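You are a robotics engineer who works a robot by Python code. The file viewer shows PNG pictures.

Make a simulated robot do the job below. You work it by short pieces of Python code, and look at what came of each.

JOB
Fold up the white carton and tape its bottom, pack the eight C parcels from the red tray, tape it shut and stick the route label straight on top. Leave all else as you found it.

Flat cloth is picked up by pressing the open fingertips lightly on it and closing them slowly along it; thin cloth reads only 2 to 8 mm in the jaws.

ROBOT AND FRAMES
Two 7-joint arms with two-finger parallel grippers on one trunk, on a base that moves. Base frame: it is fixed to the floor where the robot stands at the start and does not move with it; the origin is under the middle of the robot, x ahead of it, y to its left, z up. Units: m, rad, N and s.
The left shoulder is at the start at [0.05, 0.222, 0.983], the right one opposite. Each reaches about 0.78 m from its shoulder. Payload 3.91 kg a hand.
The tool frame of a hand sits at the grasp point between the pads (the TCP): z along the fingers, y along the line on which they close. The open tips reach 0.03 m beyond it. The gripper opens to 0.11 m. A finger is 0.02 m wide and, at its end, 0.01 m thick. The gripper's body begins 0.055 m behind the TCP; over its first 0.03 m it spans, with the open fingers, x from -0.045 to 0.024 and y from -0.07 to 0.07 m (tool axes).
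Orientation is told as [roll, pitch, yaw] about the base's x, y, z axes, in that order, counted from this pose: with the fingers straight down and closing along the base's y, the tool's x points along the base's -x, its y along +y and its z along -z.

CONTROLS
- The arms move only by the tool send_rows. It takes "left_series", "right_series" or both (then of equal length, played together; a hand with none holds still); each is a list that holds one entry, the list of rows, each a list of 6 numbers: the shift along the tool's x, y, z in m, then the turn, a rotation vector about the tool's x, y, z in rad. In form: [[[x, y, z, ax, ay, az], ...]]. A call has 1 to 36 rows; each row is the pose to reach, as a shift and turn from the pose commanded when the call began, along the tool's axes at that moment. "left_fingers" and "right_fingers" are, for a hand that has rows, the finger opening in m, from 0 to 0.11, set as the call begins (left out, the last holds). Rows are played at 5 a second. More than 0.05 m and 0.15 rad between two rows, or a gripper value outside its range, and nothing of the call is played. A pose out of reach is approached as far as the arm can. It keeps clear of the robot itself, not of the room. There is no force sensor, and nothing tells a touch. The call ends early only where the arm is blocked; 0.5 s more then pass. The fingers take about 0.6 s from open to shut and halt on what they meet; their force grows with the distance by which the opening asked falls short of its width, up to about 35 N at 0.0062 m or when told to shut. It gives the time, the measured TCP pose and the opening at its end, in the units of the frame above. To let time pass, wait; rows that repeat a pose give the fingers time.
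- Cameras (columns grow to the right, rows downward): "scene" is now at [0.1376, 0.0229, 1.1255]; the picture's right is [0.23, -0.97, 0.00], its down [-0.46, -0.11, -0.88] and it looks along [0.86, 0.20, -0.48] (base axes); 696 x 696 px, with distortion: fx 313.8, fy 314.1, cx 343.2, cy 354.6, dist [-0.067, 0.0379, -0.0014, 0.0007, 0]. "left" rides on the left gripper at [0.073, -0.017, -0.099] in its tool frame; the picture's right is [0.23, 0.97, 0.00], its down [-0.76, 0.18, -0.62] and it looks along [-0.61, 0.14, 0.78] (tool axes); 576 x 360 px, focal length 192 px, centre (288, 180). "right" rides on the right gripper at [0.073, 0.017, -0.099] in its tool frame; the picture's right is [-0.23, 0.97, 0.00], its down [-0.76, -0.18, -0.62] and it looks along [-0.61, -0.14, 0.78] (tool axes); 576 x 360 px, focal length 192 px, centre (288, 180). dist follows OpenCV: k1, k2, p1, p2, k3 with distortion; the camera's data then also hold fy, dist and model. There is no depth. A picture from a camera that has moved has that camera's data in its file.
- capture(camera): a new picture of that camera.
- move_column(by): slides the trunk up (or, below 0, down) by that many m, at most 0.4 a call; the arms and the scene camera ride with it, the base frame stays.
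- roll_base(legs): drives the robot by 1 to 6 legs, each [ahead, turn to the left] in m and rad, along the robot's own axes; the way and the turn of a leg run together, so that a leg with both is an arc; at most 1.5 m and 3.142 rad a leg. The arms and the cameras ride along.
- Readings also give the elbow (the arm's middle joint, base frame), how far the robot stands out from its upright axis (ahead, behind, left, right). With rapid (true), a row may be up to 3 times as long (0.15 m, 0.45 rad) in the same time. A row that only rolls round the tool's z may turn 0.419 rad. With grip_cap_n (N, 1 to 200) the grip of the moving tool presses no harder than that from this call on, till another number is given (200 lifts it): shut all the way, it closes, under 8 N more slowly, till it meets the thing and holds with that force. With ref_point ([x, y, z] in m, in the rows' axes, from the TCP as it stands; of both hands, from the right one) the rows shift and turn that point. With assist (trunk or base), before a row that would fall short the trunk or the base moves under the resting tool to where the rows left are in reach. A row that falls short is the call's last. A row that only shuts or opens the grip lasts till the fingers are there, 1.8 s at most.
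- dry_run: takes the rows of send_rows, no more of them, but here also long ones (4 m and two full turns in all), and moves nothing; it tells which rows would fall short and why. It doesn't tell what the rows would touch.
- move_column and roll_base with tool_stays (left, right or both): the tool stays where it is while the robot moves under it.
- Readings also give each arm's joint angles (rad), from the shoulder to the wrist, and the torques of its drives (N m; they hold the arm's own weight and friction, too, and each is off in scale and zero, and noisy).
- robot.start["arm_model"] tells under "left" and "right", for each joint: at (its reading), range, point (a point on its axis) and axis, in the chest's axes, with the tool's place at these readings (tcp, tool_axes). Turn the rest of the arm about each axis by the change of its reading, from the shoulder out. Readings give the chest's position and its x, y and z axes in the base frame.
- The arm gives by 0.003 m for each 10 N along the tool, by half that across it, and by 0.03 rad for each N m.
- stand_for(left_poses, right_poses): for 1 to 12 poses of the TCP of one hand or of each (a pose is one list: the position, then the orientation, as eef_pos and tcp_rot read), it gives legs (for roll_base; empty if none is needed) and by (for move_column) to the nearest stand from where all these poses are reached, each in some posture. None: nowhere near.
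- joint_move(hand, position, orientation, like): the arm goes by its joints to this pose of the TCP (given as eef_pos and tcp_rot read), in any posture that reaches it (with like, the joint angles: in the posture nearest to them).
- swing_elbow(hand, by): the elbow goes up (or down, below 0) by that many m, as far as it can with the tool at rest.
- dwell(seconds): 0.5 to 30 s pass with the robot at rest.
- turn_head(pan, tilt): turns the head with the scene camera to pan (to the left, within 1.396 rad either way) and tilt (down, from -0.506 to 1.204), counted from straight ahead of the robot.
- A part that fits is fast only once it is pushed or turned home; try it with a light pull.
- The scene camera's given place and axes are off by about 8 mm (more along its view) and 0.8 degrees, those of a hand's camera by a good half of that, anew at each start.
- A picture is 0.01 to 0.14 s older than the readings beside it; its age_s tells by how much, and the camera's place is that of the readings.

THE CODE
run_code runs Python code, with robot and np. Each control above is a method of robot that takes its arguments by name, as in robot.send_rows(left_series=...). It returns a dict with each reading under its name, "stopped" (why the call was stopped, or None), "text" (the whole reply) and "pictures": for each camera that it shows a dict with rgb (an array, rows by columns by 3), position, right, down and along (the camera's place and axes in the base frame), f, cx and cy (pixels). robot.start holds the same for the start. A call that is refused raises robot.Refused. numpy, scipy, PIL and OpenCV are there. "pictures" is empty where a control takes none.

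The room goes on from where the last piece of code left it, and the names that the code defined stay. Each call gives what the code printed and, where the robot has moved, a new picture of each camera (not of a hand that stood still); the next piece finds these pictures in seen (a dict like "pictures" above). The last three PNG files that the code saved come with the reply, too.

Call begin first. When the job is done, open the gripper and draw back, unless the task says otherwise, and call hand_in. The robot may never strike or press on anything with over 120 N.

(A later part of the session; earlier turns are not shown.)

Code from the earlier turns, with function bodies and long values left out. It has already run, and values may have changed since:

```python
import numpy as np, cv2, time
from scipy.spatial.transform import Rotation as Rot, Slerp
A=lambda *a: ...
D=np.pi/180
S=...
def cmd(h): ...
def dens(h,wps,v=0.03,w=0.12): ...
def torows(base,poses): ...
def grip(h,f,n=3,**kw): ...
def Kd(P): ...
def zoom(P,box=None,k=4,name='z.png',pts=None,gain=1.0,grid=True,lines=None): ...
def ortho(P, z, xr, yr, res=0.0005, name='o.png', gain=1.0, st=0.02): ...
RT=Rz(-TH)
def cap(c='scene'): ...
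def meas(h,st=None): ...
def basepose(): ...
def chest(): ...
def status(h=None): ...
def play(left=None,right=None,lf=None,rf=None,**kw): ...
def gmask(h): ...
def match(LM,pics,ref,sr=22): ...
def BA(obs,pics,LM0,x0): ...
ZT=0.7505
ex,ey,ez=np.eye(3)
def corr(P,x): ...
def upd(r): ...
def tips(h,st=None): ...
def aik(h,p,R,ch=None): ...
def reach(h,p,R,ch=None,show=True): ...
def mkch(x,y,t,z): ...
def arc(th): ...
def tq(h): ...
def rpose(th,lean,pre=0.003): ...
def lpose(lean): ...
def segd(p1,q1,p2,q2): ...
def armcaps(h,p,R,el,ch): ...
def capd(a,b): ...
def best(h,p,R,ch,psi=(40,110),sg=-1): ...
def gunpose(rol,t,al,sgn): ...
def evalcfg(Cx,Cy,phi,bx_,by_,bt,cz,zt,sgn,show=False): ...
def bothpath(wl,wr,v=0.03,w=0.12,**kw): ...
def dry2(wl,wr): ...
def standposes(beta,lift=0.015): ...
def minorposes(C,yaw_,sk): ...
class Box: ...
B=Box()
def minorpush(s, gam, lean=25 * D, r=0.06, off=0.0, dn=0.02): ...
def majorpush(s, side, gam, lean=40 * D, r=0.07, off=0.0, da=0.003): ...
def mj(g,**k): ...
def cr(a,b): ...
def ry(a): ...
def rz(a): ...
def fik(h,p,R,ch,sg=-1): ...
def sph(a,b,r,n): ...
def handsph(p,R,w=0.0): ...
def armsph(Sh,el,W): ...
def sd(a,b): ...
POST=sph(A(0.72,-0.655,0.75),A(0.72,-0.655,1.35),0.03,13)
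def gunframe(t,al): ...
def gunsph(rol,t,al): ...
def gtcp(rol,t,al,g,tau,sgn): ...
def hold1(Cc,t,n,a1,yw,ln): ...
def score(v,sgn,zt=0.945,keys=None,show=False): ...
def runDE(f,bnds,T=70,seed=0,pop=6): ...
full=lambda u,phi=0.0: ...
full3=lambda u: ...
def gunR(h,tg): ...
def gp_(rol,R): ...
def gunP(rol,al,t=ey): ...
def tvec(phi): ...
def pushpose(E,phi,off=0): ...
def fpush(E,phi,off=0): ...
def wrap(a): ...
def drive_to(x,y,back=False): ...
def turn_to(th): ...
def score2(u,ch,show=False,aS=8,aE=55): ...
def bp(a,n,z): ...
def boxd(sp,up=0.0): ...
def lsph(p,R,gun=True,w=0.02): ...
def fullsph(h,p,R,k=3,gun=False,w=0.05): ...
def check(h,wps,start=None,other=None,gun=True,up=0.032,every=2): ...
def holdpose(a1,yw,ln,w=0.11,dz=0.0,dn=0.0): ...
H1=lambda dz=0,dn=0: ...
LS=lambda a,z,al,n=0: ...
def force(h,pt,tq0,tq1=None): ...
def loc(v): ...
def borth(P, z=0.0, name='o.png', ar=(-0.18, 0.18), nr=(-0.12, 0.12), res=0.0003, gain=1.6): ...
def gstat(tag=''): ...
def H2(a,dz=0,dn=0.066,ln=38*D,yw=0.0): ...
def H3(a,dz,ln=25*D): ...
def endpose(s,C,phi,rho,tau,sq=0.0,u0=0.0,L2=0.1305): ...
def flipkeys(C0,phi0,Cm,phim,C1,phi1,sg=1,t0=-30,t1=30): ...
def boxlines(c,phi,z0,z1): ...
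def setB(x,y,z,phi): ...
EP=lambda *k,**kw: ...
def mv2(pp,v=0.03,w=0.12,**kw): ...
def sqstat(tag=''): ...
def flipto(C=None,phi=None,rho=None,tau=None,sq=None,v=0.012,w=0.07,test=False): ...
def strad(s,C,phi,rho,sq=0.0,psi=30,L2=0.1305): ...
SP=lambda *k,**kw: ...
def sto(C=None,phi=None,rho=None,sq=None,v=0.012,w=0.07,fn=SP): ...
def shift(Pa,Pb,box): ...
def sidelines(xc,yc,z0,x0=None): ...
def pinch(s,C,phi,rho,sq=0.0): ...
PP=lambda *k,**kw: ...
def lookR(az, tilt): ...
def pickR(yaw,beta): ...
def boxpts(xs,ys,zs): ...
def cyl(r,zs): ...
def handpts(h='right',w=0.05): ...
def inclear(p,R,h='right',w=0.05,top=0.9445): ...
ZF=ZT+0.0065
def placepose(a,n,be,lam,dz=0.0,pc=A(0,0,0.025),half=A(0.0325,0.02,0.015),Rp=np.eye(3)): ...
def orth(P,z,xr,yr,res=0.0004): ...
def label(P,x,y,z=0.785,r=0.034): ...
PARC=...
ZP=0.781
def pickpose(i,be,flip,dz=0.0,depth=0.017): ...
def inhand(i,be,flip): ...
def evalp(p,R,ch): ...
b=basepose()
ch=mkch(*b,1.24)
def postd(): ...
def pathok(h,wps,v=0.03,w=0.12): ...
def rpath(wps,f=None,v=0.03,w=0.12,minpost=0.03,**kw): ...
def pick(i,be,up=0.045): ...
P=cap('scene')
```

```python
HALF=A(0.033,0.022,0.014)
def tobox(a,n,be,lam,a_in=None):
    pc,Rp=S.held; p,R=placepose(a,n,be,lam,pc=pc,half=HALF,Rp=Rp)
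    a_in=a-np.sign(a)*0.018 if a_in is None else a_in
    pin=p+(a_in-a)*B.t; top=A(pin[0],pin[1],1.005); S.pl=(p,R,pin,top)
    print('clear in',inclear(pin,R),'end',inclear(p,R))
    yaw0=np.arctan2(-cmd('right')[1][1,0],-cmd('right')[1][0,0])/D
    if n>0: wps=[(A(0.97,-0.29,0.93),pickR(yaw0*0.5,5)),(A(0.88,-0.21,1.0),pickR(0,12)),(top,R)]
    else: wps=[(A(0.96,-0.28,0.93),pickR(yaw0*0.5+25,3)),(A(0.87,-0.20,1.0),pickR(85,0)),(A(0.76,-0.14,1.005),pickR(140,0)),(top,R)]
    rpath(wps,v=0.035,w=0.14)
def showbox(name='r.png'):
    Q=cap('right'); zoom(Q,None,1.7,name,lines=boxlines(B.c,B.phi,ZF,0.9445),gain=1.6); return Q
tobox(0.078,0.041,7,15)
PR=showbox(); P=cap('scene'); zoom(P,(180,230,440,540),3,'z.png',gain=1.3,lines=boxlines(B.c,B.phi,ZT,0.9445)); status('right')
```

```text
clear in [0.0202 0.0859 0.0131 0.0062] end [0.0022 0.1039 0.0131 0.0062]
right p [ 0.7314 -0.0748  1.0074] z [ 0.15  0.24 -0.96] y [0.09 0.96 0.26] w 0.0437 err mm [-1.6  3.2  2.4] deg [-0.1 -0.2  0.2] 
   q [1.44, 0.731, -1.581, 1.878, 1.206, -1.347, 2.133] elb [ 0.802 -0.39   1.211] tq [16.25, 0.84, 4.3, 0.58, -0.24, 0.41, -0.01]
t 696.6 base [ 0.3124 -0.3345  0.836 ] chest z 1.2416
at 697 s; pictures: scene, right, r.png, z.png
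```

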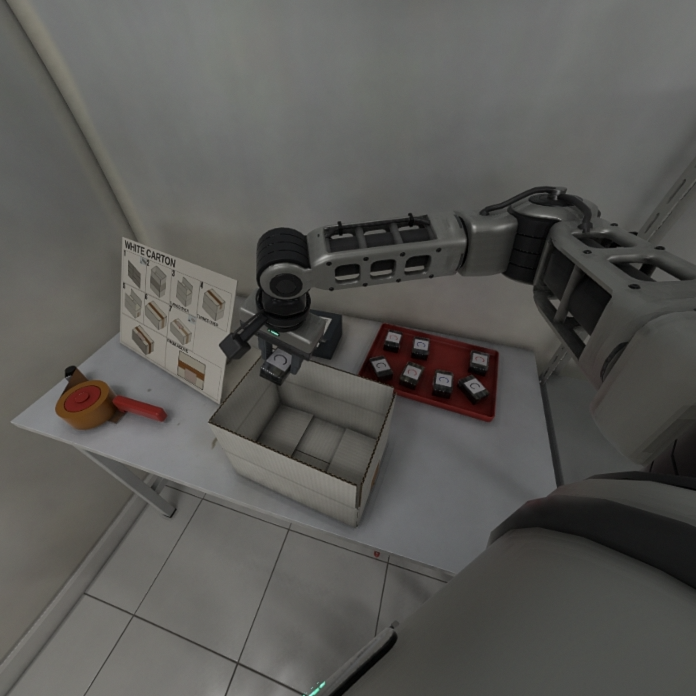

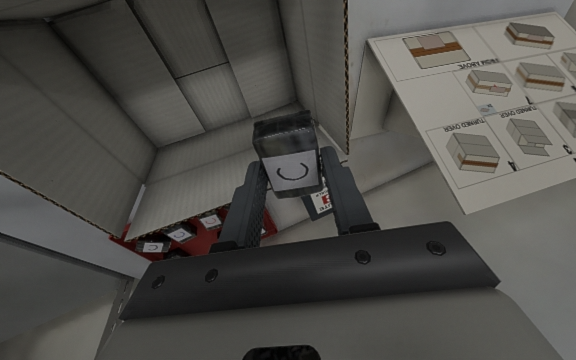

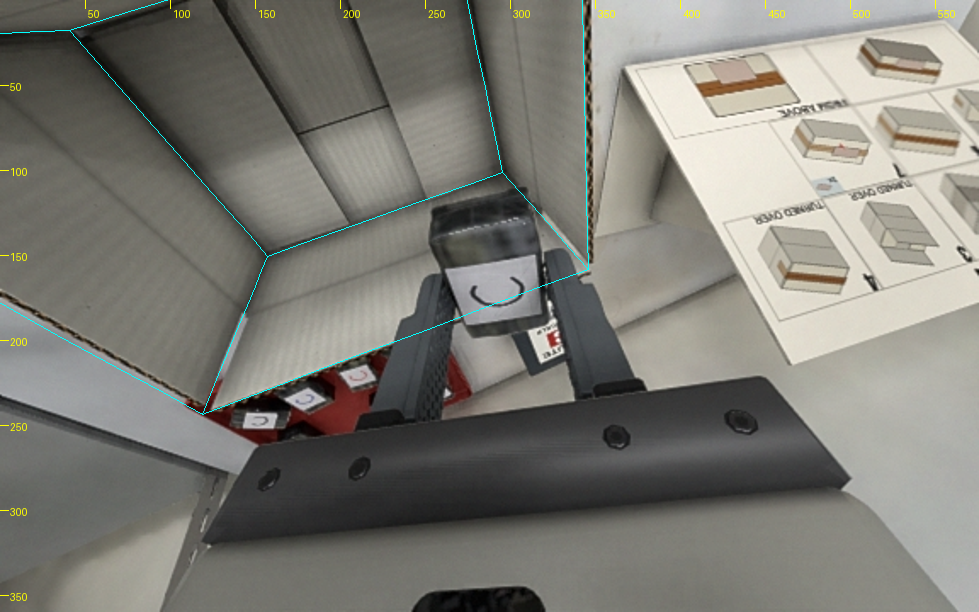

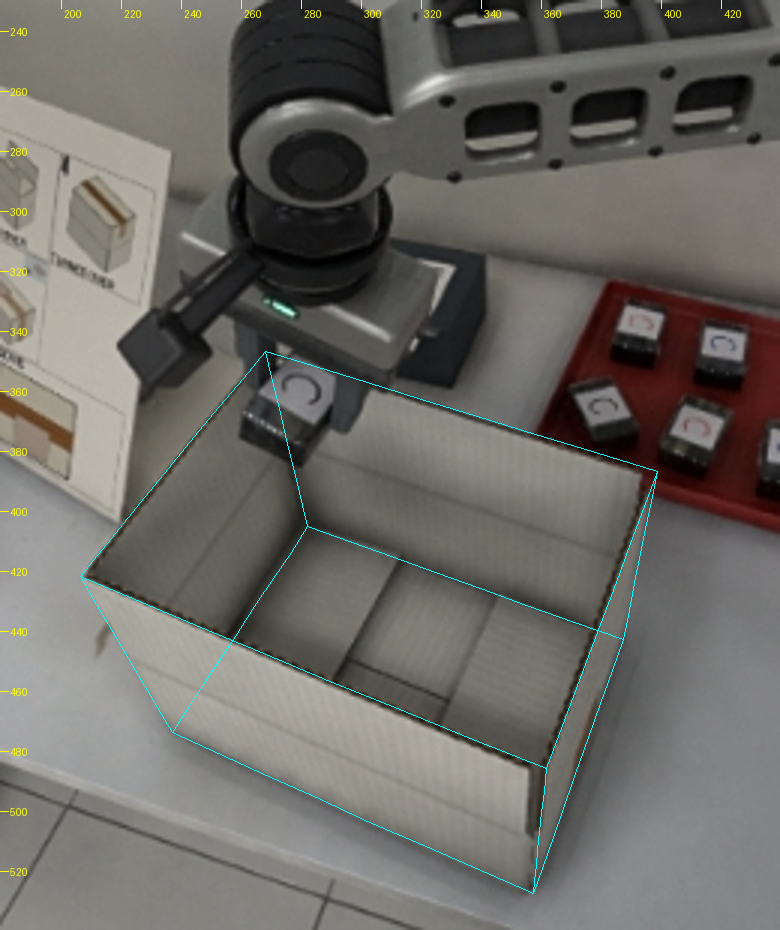

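```python
def rstat(tag,t0):
    p,R=meas('right'); F=loc(force('right',p,t0)); print(tag,'p',np.round(loc(p-B.c)+A(0,0,B.c[2]),4),'F',np.round(F,1),'dev',np.round(loc(p-cmd('right')[0])*1000,1)); return F
def down(dn=0.003,look=False):
    p,R,pin,top=S.pl; o=dn*B.n*np.sign((p-B.c)@B.n)
    rpath([(top+o,R),(A(pin[0],pin[1],0.885)+o,R)],v=0.02)
    if look: zoom(cap('scene'),(180,260,440,540),3,'z1.png',gain=1.3)
    t0=tq('right')
    rpath([(pin+o+A(0,0,0.045),R)],v=0.01); F=rstat('mid',t0)
    if F[2]>5: raise RuntimeError('contact')
    rpath([(pin+o*0.5+A(0,0,0.012),R),(p+A(0,0,0.008),R)],v=0.01); F=rstat('low',t0); t0=tq('right')
    for dz in(0.002,0.0,-0.002,-0.004):
        rpath([(p+A(0,0,dz),R)],v=0.004); F=rstat('dz %.3f'%dz,t0)
        if F[2]>1.8: break
down(look=True)
PR=showbox(); P=cap('scene'); zoom(P,(180,260,440,540),3,'z.png',gain=1.3,lines=boxlines(B.c,B.phi,ZT,0.9445))
```

```text
mid p [0.0545 0.0424 0.8525] F [-0.7  0.1  0.8] dev [1.4 1.5 3.3]
low p [0.0714 0.0378 0.8173] F [ 0.6  0.2 -1.8] dev [ 0.4 -0.1  5.1]
dz 0.002 p [0.0737 0.0363 0.8092] F [-0.8  0.2  2. ] dev [ 2.6 -1.6  3. ]
at 702 s; pictures: scene, right, z1.png, r.png, z.png
```

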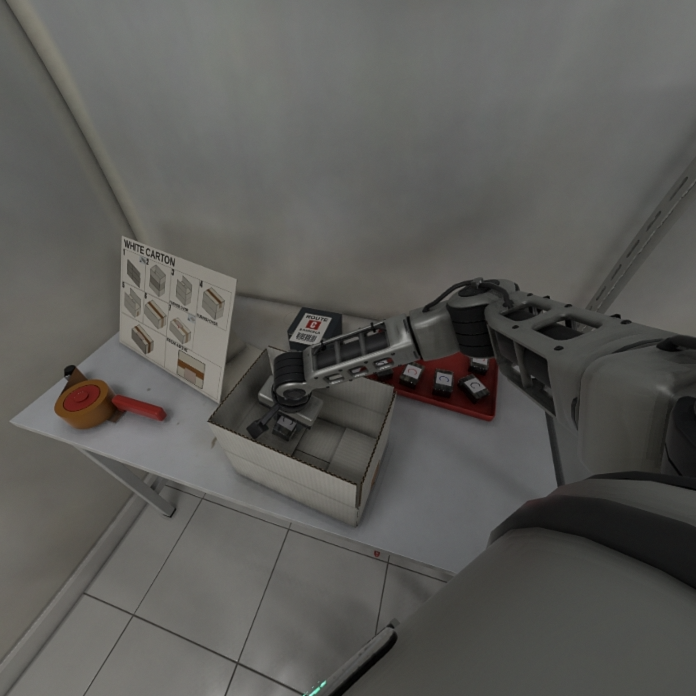

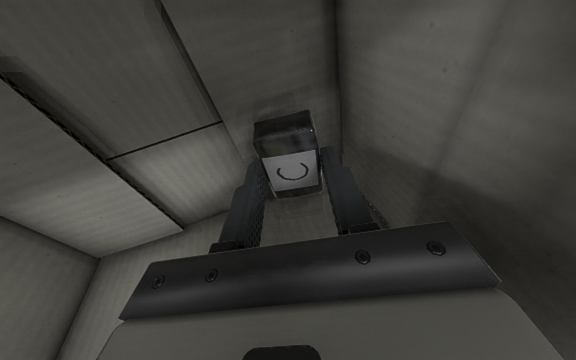

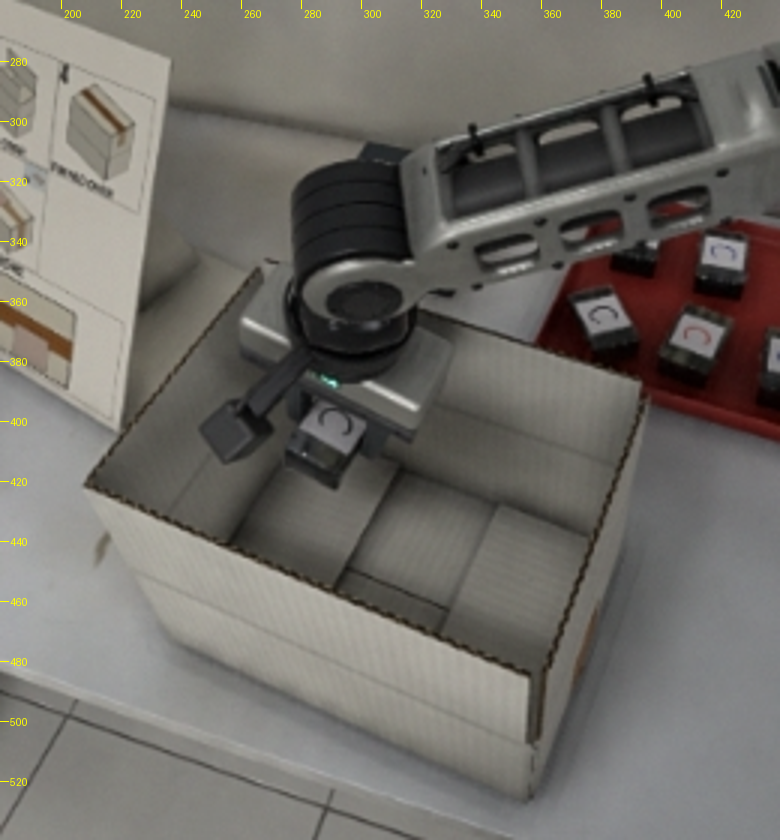

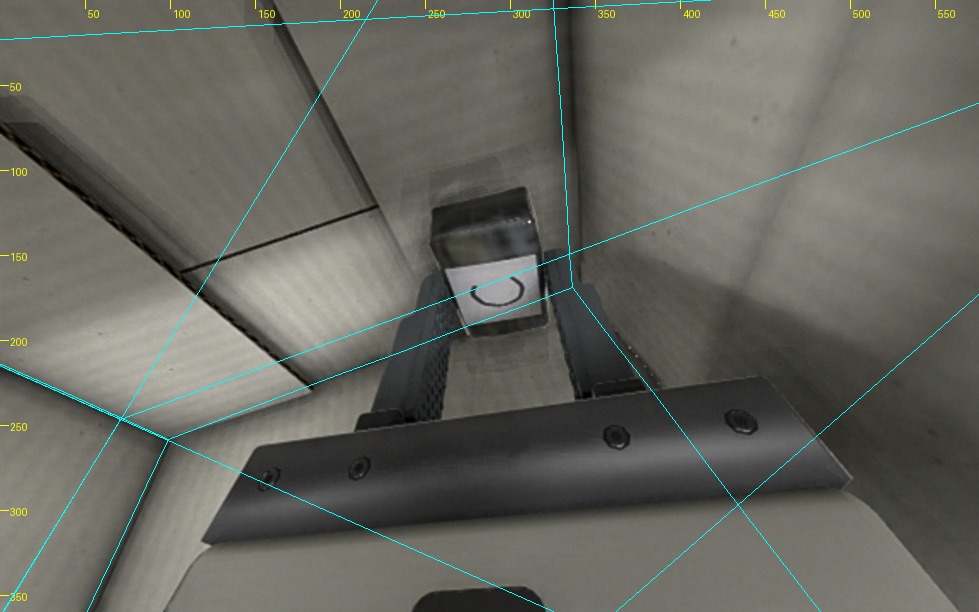

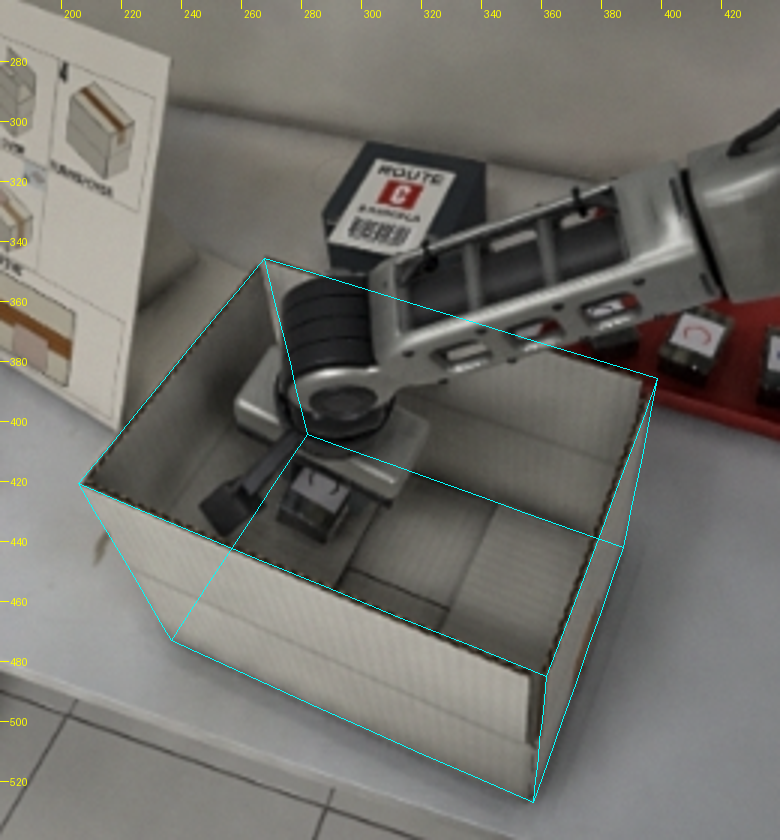

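```python
def release(lowmore=0.0):
    p,R,pin,top=S.pl; pc=cmd('right')[0]-A(0,0,lowmore)
    if lowmore: rpath([(pc,R)],v=0.004)
    grip('right',0.048,n=2); grip('right',0.052,n=2)
    q=pc-0.028*R[:,2]; rpath([(q,R)],v=0.01)
    o=0.003*B.n*np.sign((p-B.c)@B.n); q2=A(pin[0],pin[1],q[2]+0.015)+o
    rpath([(q2,R),(A(q2[0],q2[1],0.90),R)],v=0.015); Q=cap('right')
    rpath([(A(q2[0],q2[1],0.995),R)],v=0.025)
    return Q
def totray(i,be,flip):
    p,R=pickpose(i,be,0); yw=PARC[i][2]
    wps=[(A(0.76,-0.14,1.0),pickR(140,0)),(A(0.87,-0.20,0.995),pickR(85,0)),(A(0.96,-0.27,0.93),pickR(25+yw*0.5,3))] if flip else [(A(0.88,-0.21,0.995),pickR(0,12)),(A(0.97,-0.28,0.93),pickR(yw*0.5,(be+5)/2))]
    rpath(wps,v=0.035,w=0.14,f=0.054)
def pick(i,be,up=0.045,depth=0.018):
    p,R=pickpose(i,be,0,depth=depth)
    rpath([(p+A(0,0,up),R)],f=0.054)
    play(right=[cmd('right')]); Q=cap('right'); x,y,yw=PARC[i]
    c,an,sz=label(Q,x,y,z=ZP); print('label',np.round(c[:2]-A(x,y),4),round(an),sz,'post',postd())
    if min(sz)>34 and max(sz)<42 and np.linalg.norm(c[:2]-A(x,y))<0.008: p=p+0.6*np.r_[c[:2]-A(x,y),0]
    rpath([(p,R)],v=0.012)
    pm,Rm=meas('right'); print('dev',np.round((pm-p)*1000,1)); S.held=(R.T@(A(x,y,ZP-0.014)-A(p[0],p[1],pm[2])),R.T@pickR(yw,0))
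    grip('right',0,n=7,grip_cap_n=12); wd=S.last['right_width']; print('width',wd)
    if not 0.035<wd<0.048: raise RuntimeError('grip')
    rpath([(p+A(0,0,up),R)],v=0.015)
    return Q
Q=release(0.002); zoom(Q,None,1.5,'r.png',gain=1.6)
totray(3,8,False)
pick(3,8,up=0.04)
P=cap('scene'); zoom(P,(180,260,540,540),2.7,'z.png',gain=1.3,lines=boxlines(B.c,B.phi,ZT,0.9445)); print(postd())
```

```text
label [0.0002 0.0005] -5 (37.5, 37.6) post 0.084
dev [-0.2  1.8  3.1]
width 0.0472
0.084
at 717 s; pictures: scene, right, r.png, z.png
```

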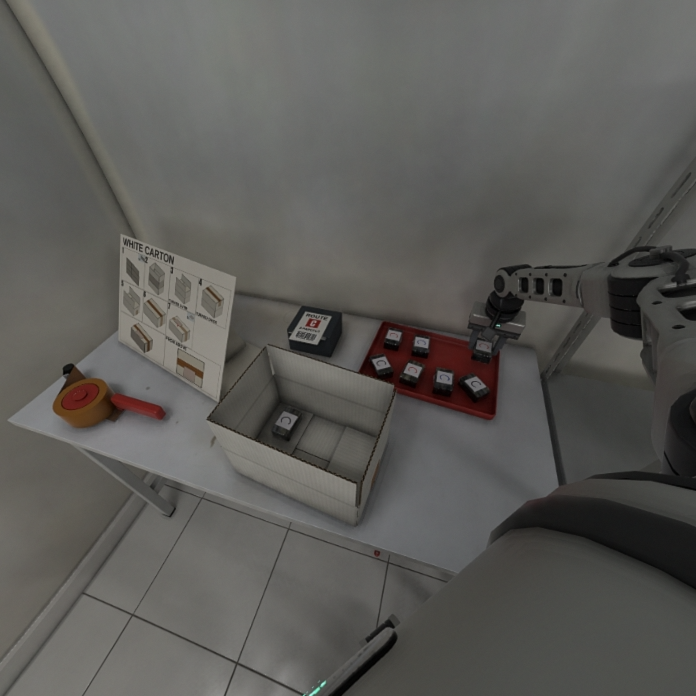

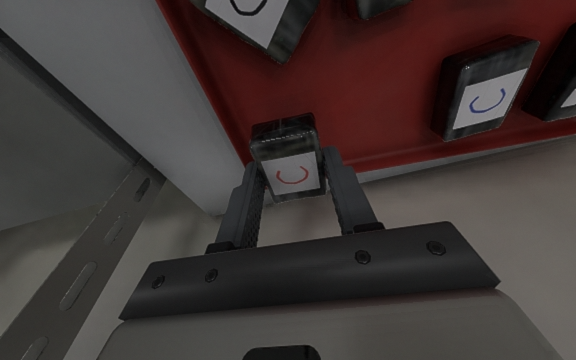

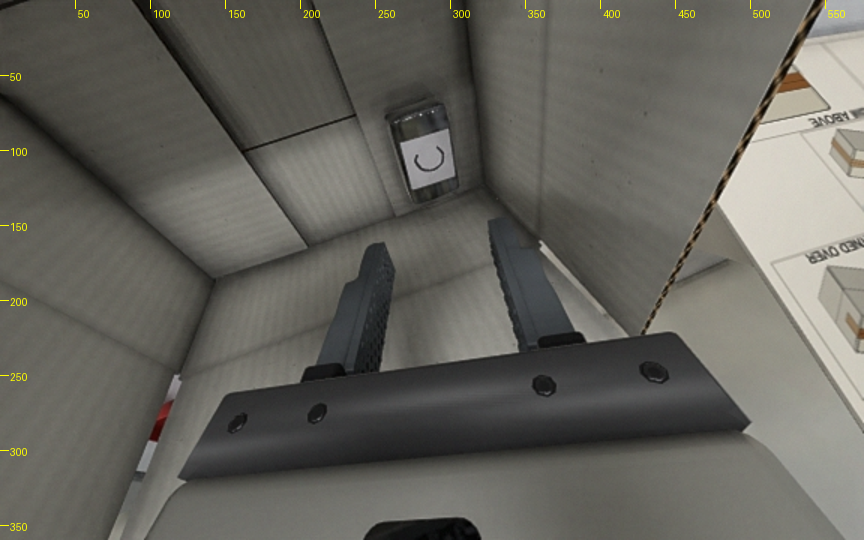

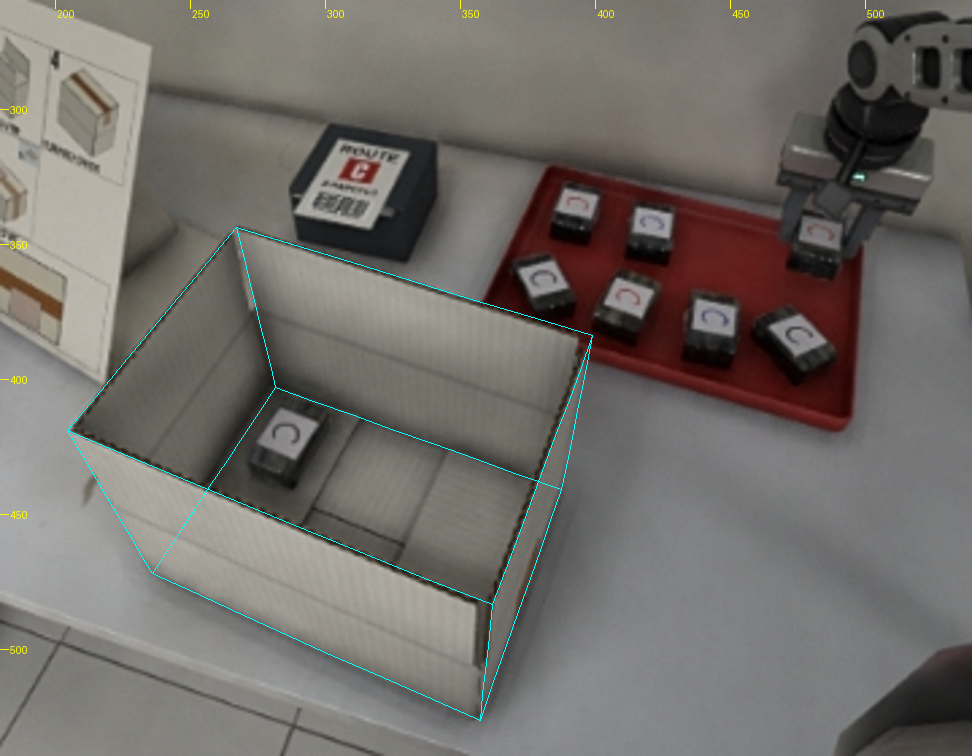

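```python
def release(lowmore=0.0):
    p,R,pin,top=S.pl; pc=cmd('right')[0]-A(0,0,lowmore); wd=S.last['right_width']
    if lowmore: rpath([(pc,R)],v=0.004)
    grip('right',wd+0.004,n=2); grip('right',wd+0.0075,n=2)
    q=pc-0.028*R[:,2]; rpath([(q,R)],v=0.01)
    o=0.003*B.n*np.sign((p-B.c)@B.n); q2=A(pin[0],pin[1],q[2]+0.015)+o
    rpath([(q2,R),(A(q2[0],q2[1],0.90),R)],v=0.015); Q=cap('right')
    rpath([(A(q2[0],q2[1],0.995),R)],v=0.025)
    return Q
def down(dn=0.003):
    p,R,pin,top=S.pl; o=dn*B.n*np.sign((p-B.c)@B.n)
    rpath([(top+o,R),(A(pin[0],pin[1],0.89)+o,R)],v=0.02)
    t0=tq('right')
    rpath([(pin+o+A(0,0,0.045),R)],v=0.01); F=rstat('mid',t0)
    if F[2]>5: raise RuntimeError('contact')
    rpath([(pin+o*0.5+A(0,0,0.012),R)],v=0.01); F=rstat('in',t0)
    if F[2]>5: raise RuntimeError('contact')
    rpath([(p+A(0,0,0.008),R)],v=0.007); F=rstat('low',t0); t0=tq('right')
    for dz in(0.001,-0.001,-0.003,-0.005):
        rpath([(p+A(0,0,dz),R)],v=0.004); F=rstat('dz %.3f'%dz,t0)
        if F[2]>3.5 or meas('right')[0][2]<p[2]+0.0008: break
tobox(-0.08,0.041,7,19,a_in=-0.057)
down(); Q=release(); zoom(Q,None,1.5,'r.png',gain=1.6)
P=cap('scene'); zoom(P,(180,260,540,540),2.7,'z.png',gain=1.3,lines=boxlines(B.c,B.phi,ZT,0.9445)); status('right')
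```

```text
clear in [0.0734 0.0308 0.013  0.0063] end [0.0964 0.0078 0.013  0.0063]
mid p [-0.0479  0.0406  0.8512] F [-0.1 -0.   1.3] dev [-0.6 -0.4  1.1]
in p [-0.0433  0.04    0.8194] F [0.2 0.1 0.6] dev [4.  0.5 2.3]
low p [-0.069   0.0388  0.8153] F [0.7 0.1 2.3] dev [1.3 0.8 2.2]
dz 0.001 p [-0.0684  0.0393  0.8087] F [-0.2  0.   0.1] dev [1.9 1.3 2.6]
dz -0.001 p [-0.0687  0.0393  0.8068] F [-0.2  0.1  0.1] dev [1.6 1.3 2.7]
dz -0.003 p [-0.0696  0.039   0.8046] F [-0.4  0.1  1.9] dev [0.7 1.  2.5]
right p [ 0.7268 -0.1772  0.999 ] z [ 0.09 -0.33 -0.94] y [ 0.09  0.94 -0.32] w 0.0542 err mm [0.7 0.9 4. ] deg [ 0.1 -0.1  0.1] 
   q [1.539, 0.716, -1.7, 1.847, 1.553, -1.778, 2.054] elb [ 0.803 -0.385  1.218] tq [15.36, -0.4, 3.54, -0.15, -0.09, -0.26, 0.02]
t 733.2 base [ 0.3124 -0.3345  0.836 ] chest z 1.2285
at 733 s; pictures: scene, right, r.png, z.png
```

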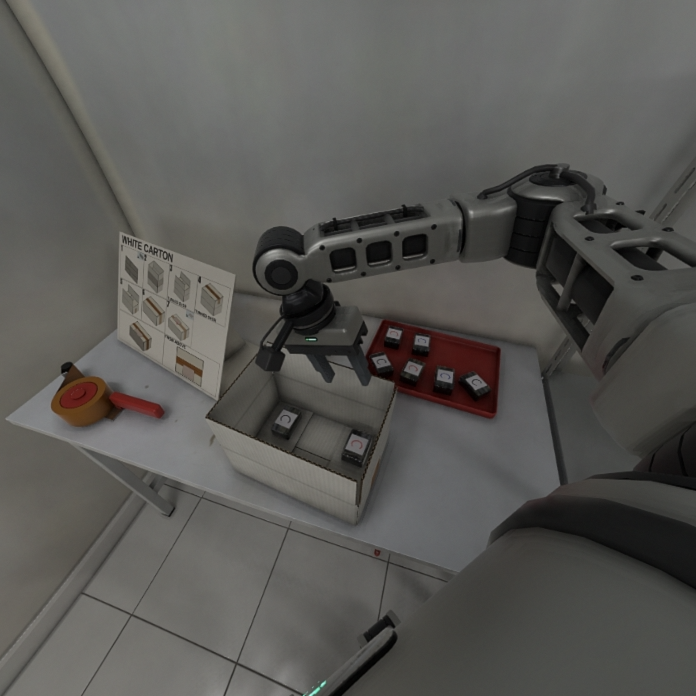

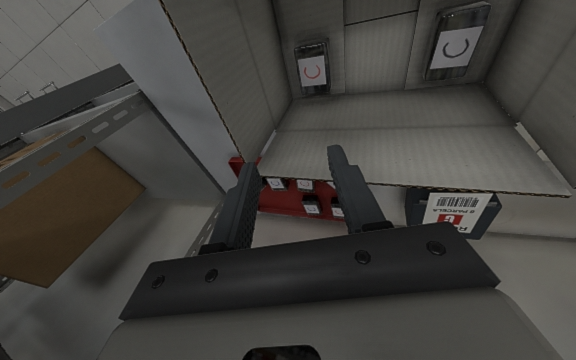

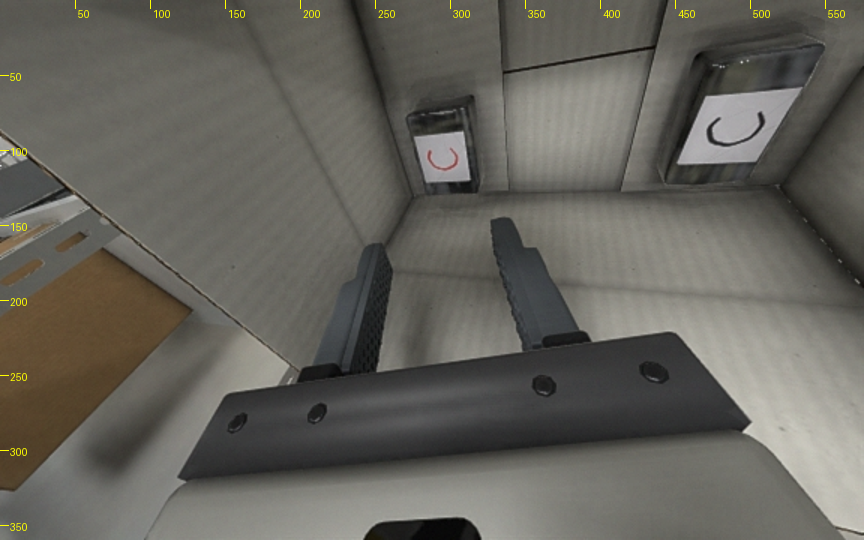

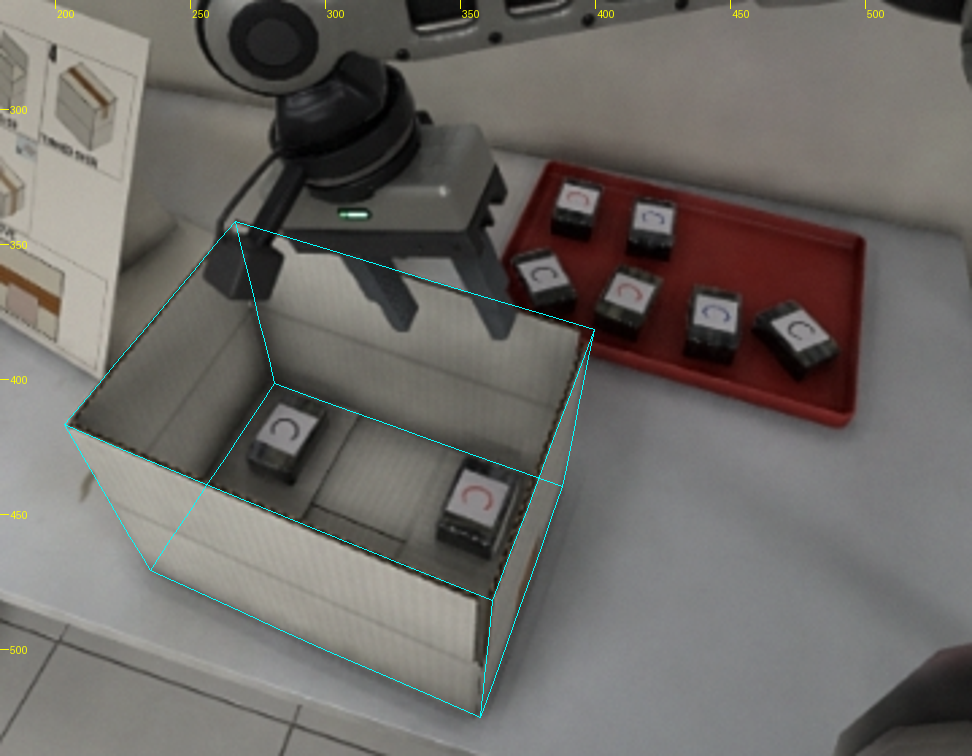

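```python
totray(4,5,False); pick(4,5)
tobox(0.08,-0.041,6,19,a_in=0.057)
PR=showbox(); P=cap('scene'); zoom(P,(180,230,440,540),3,'z.png',gain=1.3,lines=boxlines(B.c,B.phi,ZT,0.9445)); status('right')
```

```text
label [-0.0002  0.0026] 34 (37.1, 37.3) post 0.169
dev [ 1.5 -0.3  2.4]
width 0.0444
clear in [0.0318 0.0726 0.0095 0.011 ] end [0.0088 0.0956 0.0095 0.011 ]
right p [ 0.6566 -0.0773  1.0069] z [-0.07  0.33 -0.94] y [-0.09 -0.94 -0.33] w 0.0 err mm [ 0.7 -0.5  1.9] deg [ 0.1 -0.   0.1] 
   q [1.482, 0.75, -1.627, 2.03, 1.337, -1.168, -0.906] elb [ 0.806 -0.397  1.207] tq [14.56, 0.73, 3.89, 0.53, -0.28, 0.53, 0.1]
t 748.5 base [ 0.3124 -0.3345  0.836 ] chest z 1.2306
at 748 s; pictures: scene, right, r.png, z.png
```

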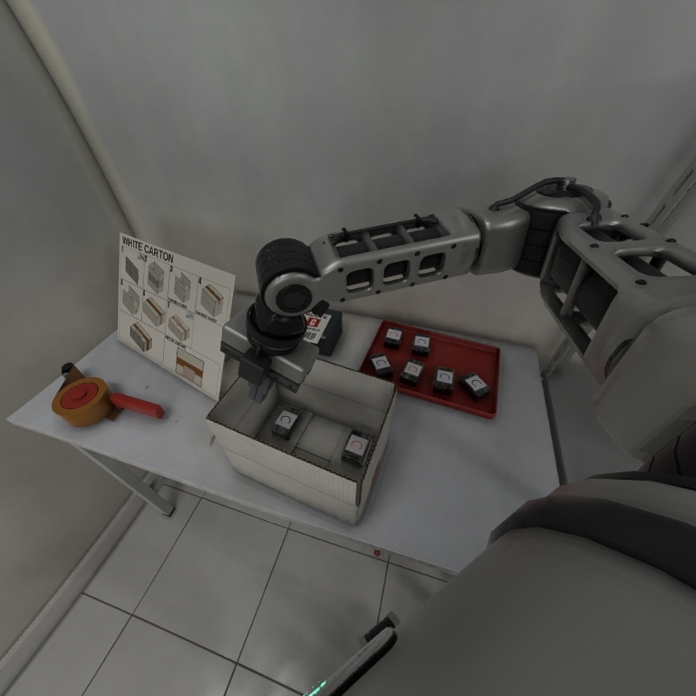

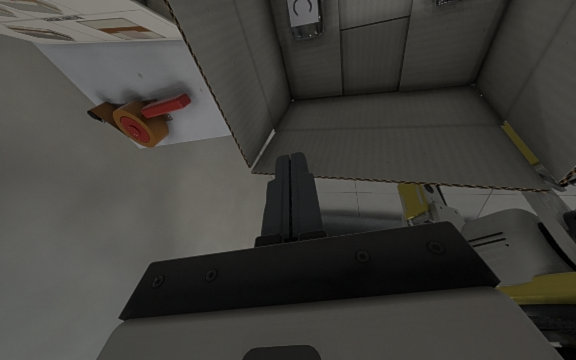

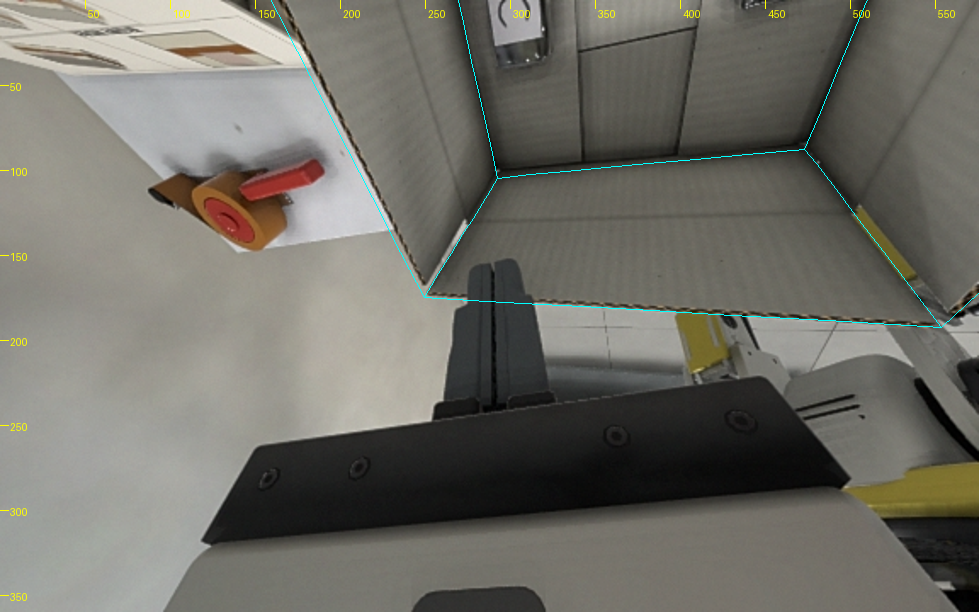

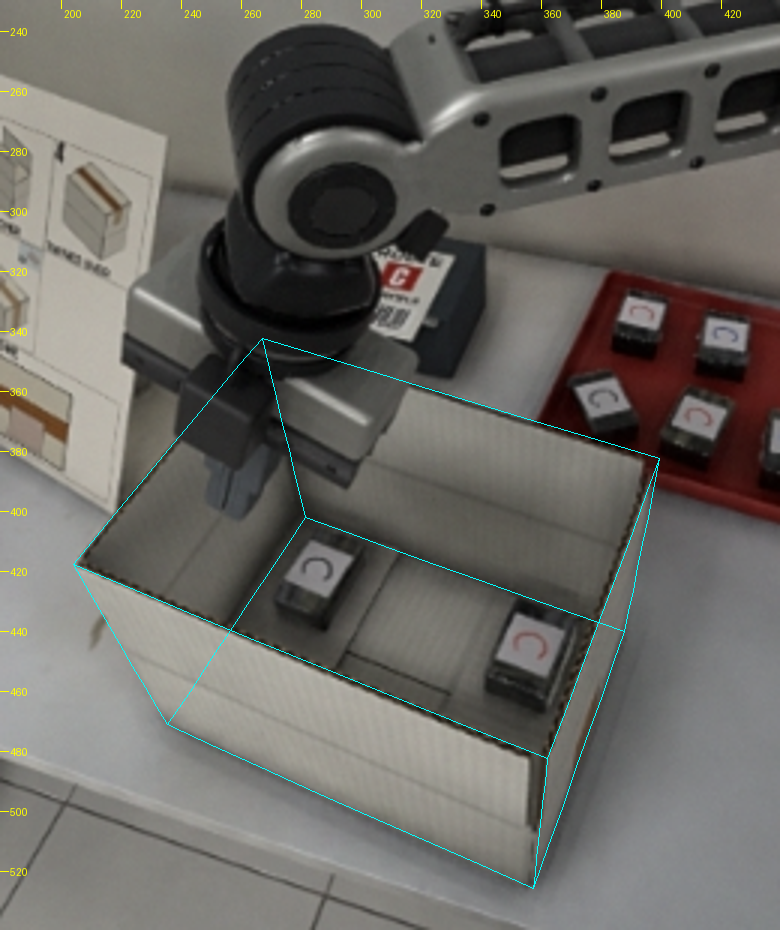

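```python
totray(4,5,True)
p,R=pickpose(4,5,0); rpath([(p+A(0,0,0.06),R)],f=0.06); play(right=[cmd('right')]); Q=cap('right')
x,y,yw=PARC[4]; print(label(Q,x,y,z=ZP))
ortho(Q,ZP,(0.89,1.12),(-0.35,-0.13),res=0.00025,name='o.png',gain=1.8)
zoom(Q,(170,40,420,230),4,'r.png',gain=1.8)
```

```text
(array([ 0.9585, -0.2061,  0.781 ]), 33.0848503112793, (37.2, 37.2))
at 754 s; pictures: scene, right, o.png, r.png
```

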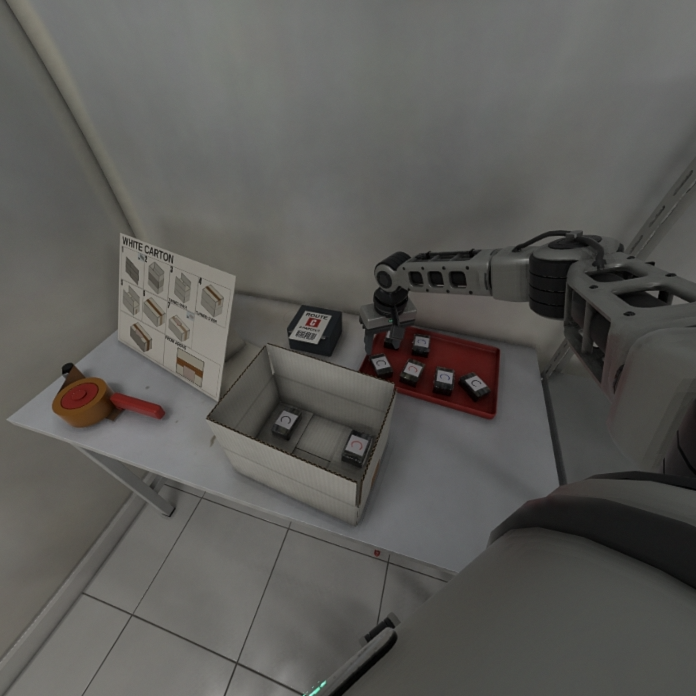

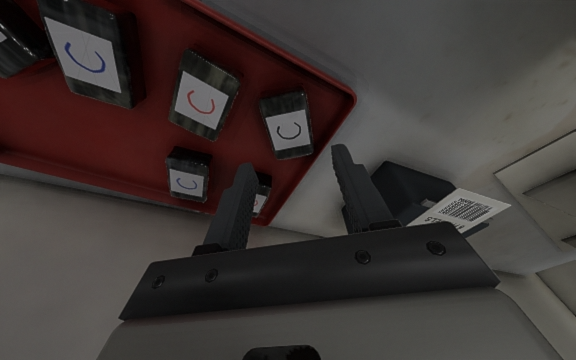

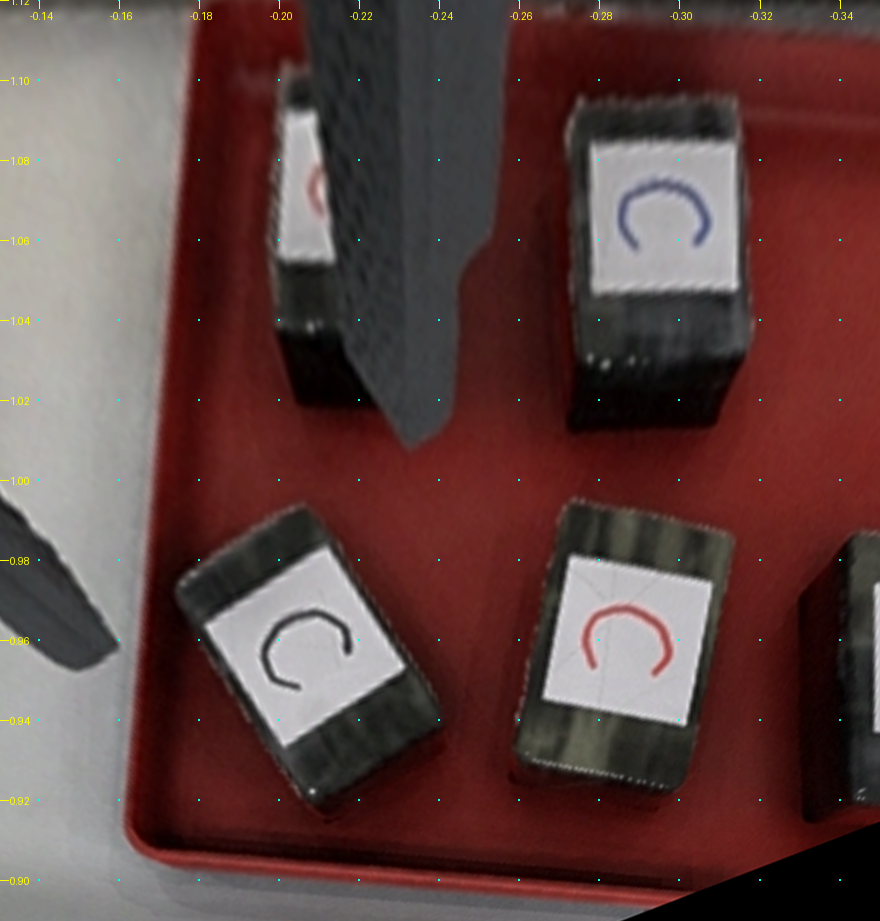

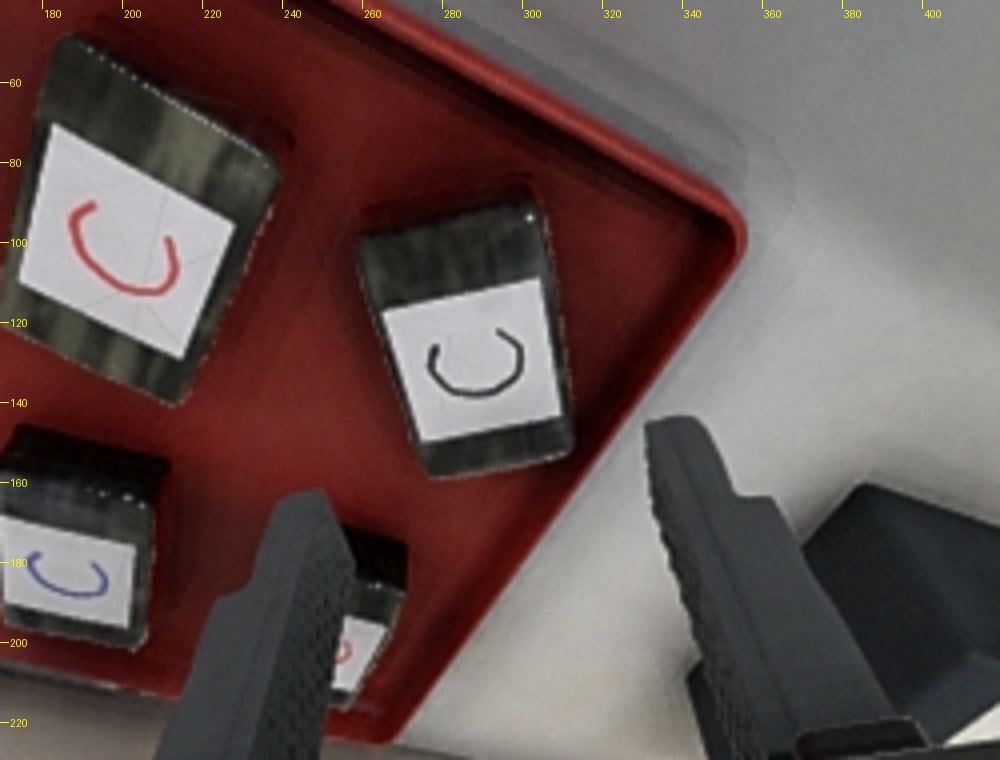

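```python
PARC[4]=(0.9585,-0.2065,33)
def pick(i,be,up=0.045,depth=0.021,shift=0.0):
    p,R=pickpose(i,be,0,depth=depth); x,y,yw=PARC[i]
    rpath([(p+A(0,0,up),R)],f=0.055)
    play(right=[cmd('right')]); Q=cap('right')
    c,an,sz=label(Q,x,y,z=ZP); print('label',np.round(c[:2]-A(x,y),4),round(an),sz,'post',postd())
    if min(sz)>34 and max(sz)<42 and np.linalg.norm(c[:2]-A(x,y))<0.008: p=p+0.6*np.r_[c[:2]-A(x,y),0]
    p=p+shift*A(np.cos(yw*D),np.sin(yw*D),0)
    rpath([(p+A(0,0,0.008),R)],v=0.012); t0=tq('right'); rpath([(p,R)],v=0.005)
    pm,Rm=meas('right'); print('dev',np.round((pm-p)*1000,1),'F',np.round(force('right',pm,t0),1)); S.held=(R.T@(A(x,y,ZP-0.014)-A(p[0],p[1],pm[2])),R.T@pickR(yw,0))
    ws=[]
    for k in range(4):
        grip('right',0,n=2,grip_cap_n=15); ws.append(S.last['right_width'])
        if k and abs(ws[-1]-ws[-2])<0.0004: break
    print('width',ws); Q=cap('right')
    if not 0.035<ws[-1]<0.05: raise RuntimeError('grip')
    rpath([(p+A(0,0,0.008),R)],v=0.004); print('lifted',S.last['right_width'])
    if S.last['right_width']<ws[-1]-0.004: raise RuntimeError('lost')
    rpath([(p+A(0,0,up),R)],v=0.015); print('up',S.last['right_width'])
    if S.last['right_width']<ws[-1]-0.004: raise RuntimeError('lost')
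    return Q
Q=pick(4,5,shift=-0.003); zoom(Q,(170,40,420,230),4,'r.png',gain=1.8)
```

```text
label [0.0004 0.002 ] 33 (37.4, 37.4) post 0.176
dev [-0.2  2.1  3.1] F [-0.7 -0.1  0.3]
width [0.0445, 0.0445]
lifted 0.0445
up 0.0445
at 761 s; pictures: scene, right, r.png
```

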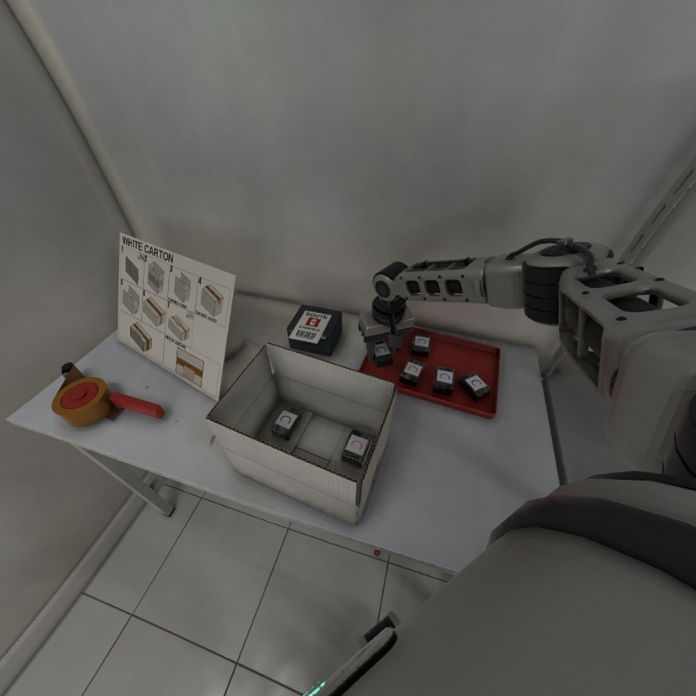

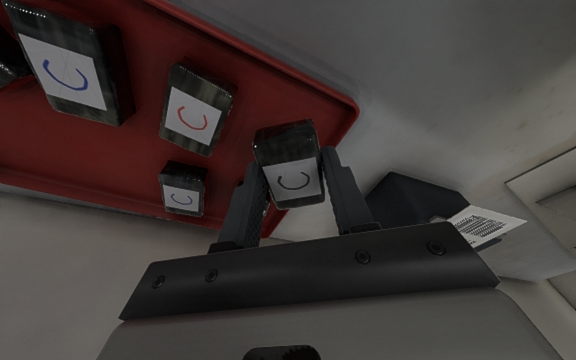

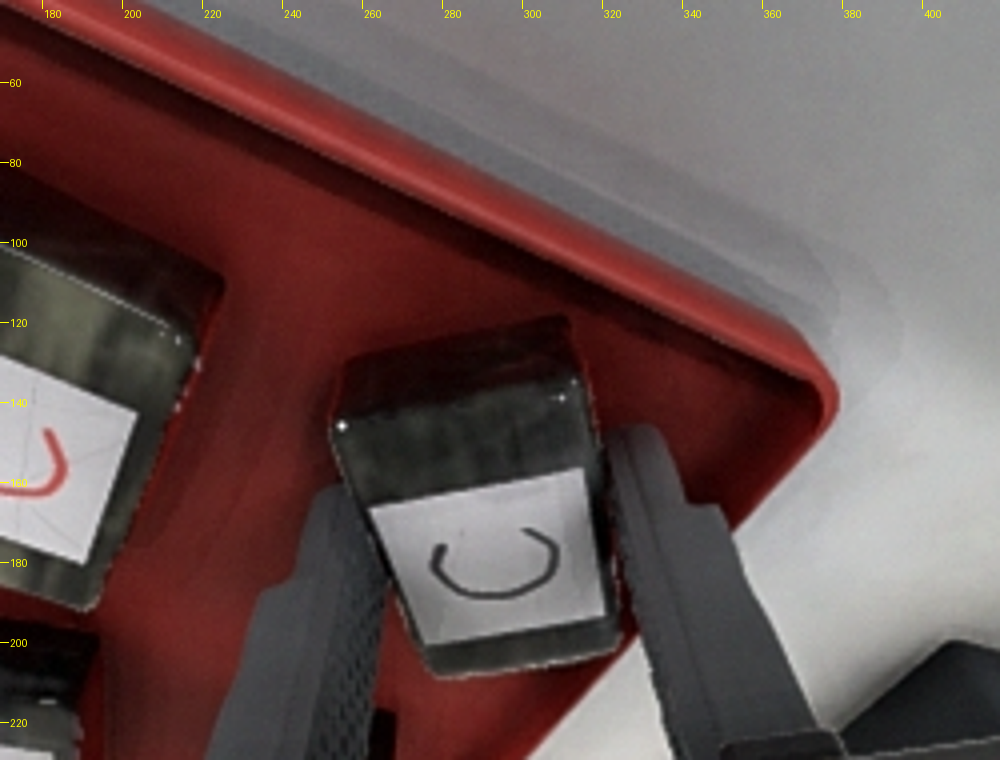

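```python
A0=cap('right'); upd(robot.dwell(seconds=2)); A1=cap('right'); print(shift(A0,A1,(265,135,315,205)),S.last['right_width'])
p,R=meas('right')
for z in(0.815,0.82,0.825,0.83,0.835):
    c,an,sz=label(A1,p[0]+0.002,p[1],z=z); print(z,np.round(R.T@(c-p),4),sz)
```

```text
(1.0, array([-0.02, -0.  ], dtype=float32)) 0.0445
0.815 [-0.0123  0.0003  0.0248] (40.8, 40.6)
0.82 [-0.0084  0.0009  0.0194] (39.0, 38.7)
0.825 [-0.0042  0.0017  0.014 ] (37.0, 36.8)
0.83 [0.     0.0025 0.0086] (35.0, 34.9)
0.835 [0.0043 0.0035 0.0032] (33.2, 33.1)
at 763 s; pictures: scene
```

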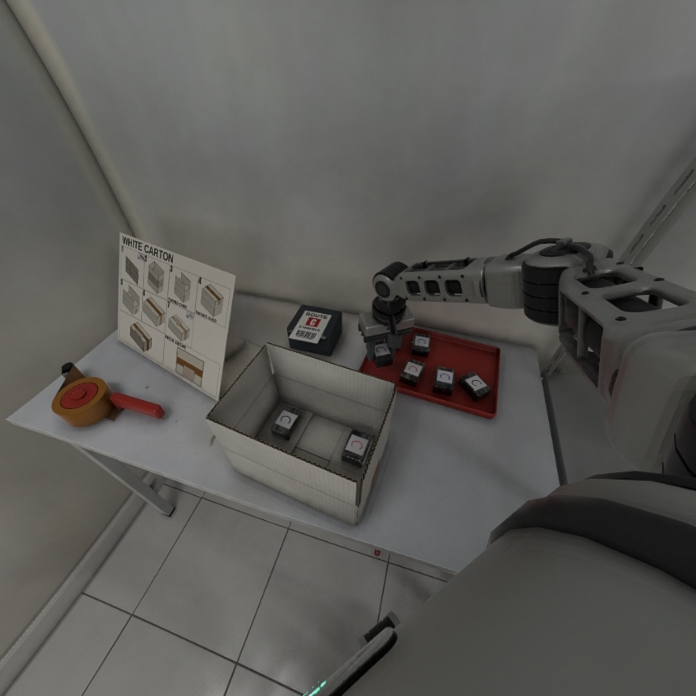

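```python
p,R=cmd('right'); rpath([(p-A(0,0,0.035),R)],v=0.012); rpath([(p-A(0,0,0.045),R)],v=0.004); grip('right',0.055,n=2)
ZP=0.779; HALF=A(0.033,0.022,0.013)
pick(4,5,depth=0.024)
tobox(0.08,-0.041,6,19,a_in=0.057); print(S.last['right_width'])
if S.last['right_width']>0.035:
    down(dn=0.0); Q=release(); zoom(Q,None,1.5,'r.png',gain=1.6)
P=cap('scene'); zoom(P,(180,260,540,540),2.7,'z.png',gain=1.3,lines=boxlines(B.c,B.phi,ZT,0.9445)); status('right')
```

```text
label [0.0008 0.0049] 33 (37.7, 37.6) post 0.174
dev [-0.2  1.3  4.1] F [ 0.2  0.  -0.8]
width [0.0446, 0.0446]
lifted 0.0446
up 0.0446
clear in [0.0312 0.0731 0.0108 0.0097] end [0.0082 0.0961 0.0108 0.0097]
0.0446
mid p [ 0.047  -0.0388  0.8488] F [-1.1  0.5  1.5] dev [-0.1  1.5  4.8]
in p [ 0.0496 -0.039   0.8148] F [-0.8  0.8  1.7] dev [2.5 1.3 3.8]
low p [ 0.0706 -0.0394  0.8106] F [-0.3  0.1  0.3] dev [0.5 1.  3.6]
dz 0.001 p [ 0.0708 -0.041   0.8028] F [-1.   0.4  0.9] dev [ 0.7 -0.7  2.8]
dz -0.001 p [ 0.071  -0.0403  0.8008] F [-1.9  0.5  2.4] dev [0.9 0.  2.8]
dz -0.003 p [ 0.0708 -0.0402  0.7997] F [-1.6  0.5  2.1] dev [0.7 0.2 3.7]
right p [ 0.6512 -0.0763  0.9974] z [-0.07  0.34 -0.94] y [-0.09 -0.94 -0.33] w 0.0517 err mm [-0.4 -0.5  2.4] deg [ 0.1 -0.1 -0.1] 
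   q [1.422, 0.738, -1.607, 2.03, 1.279, -1.171, -0.89] elb [ 0.802 -0.392  1.199] tq [14.39, 0.1, 3.94, 0.3, -0.18, 0.54, -0.02]
t 791.5 base [ 0.3124 -0.3345  0.836 ] chest z 1.2356
at 791 s; pictures: scene, right, r.png, z.png
```

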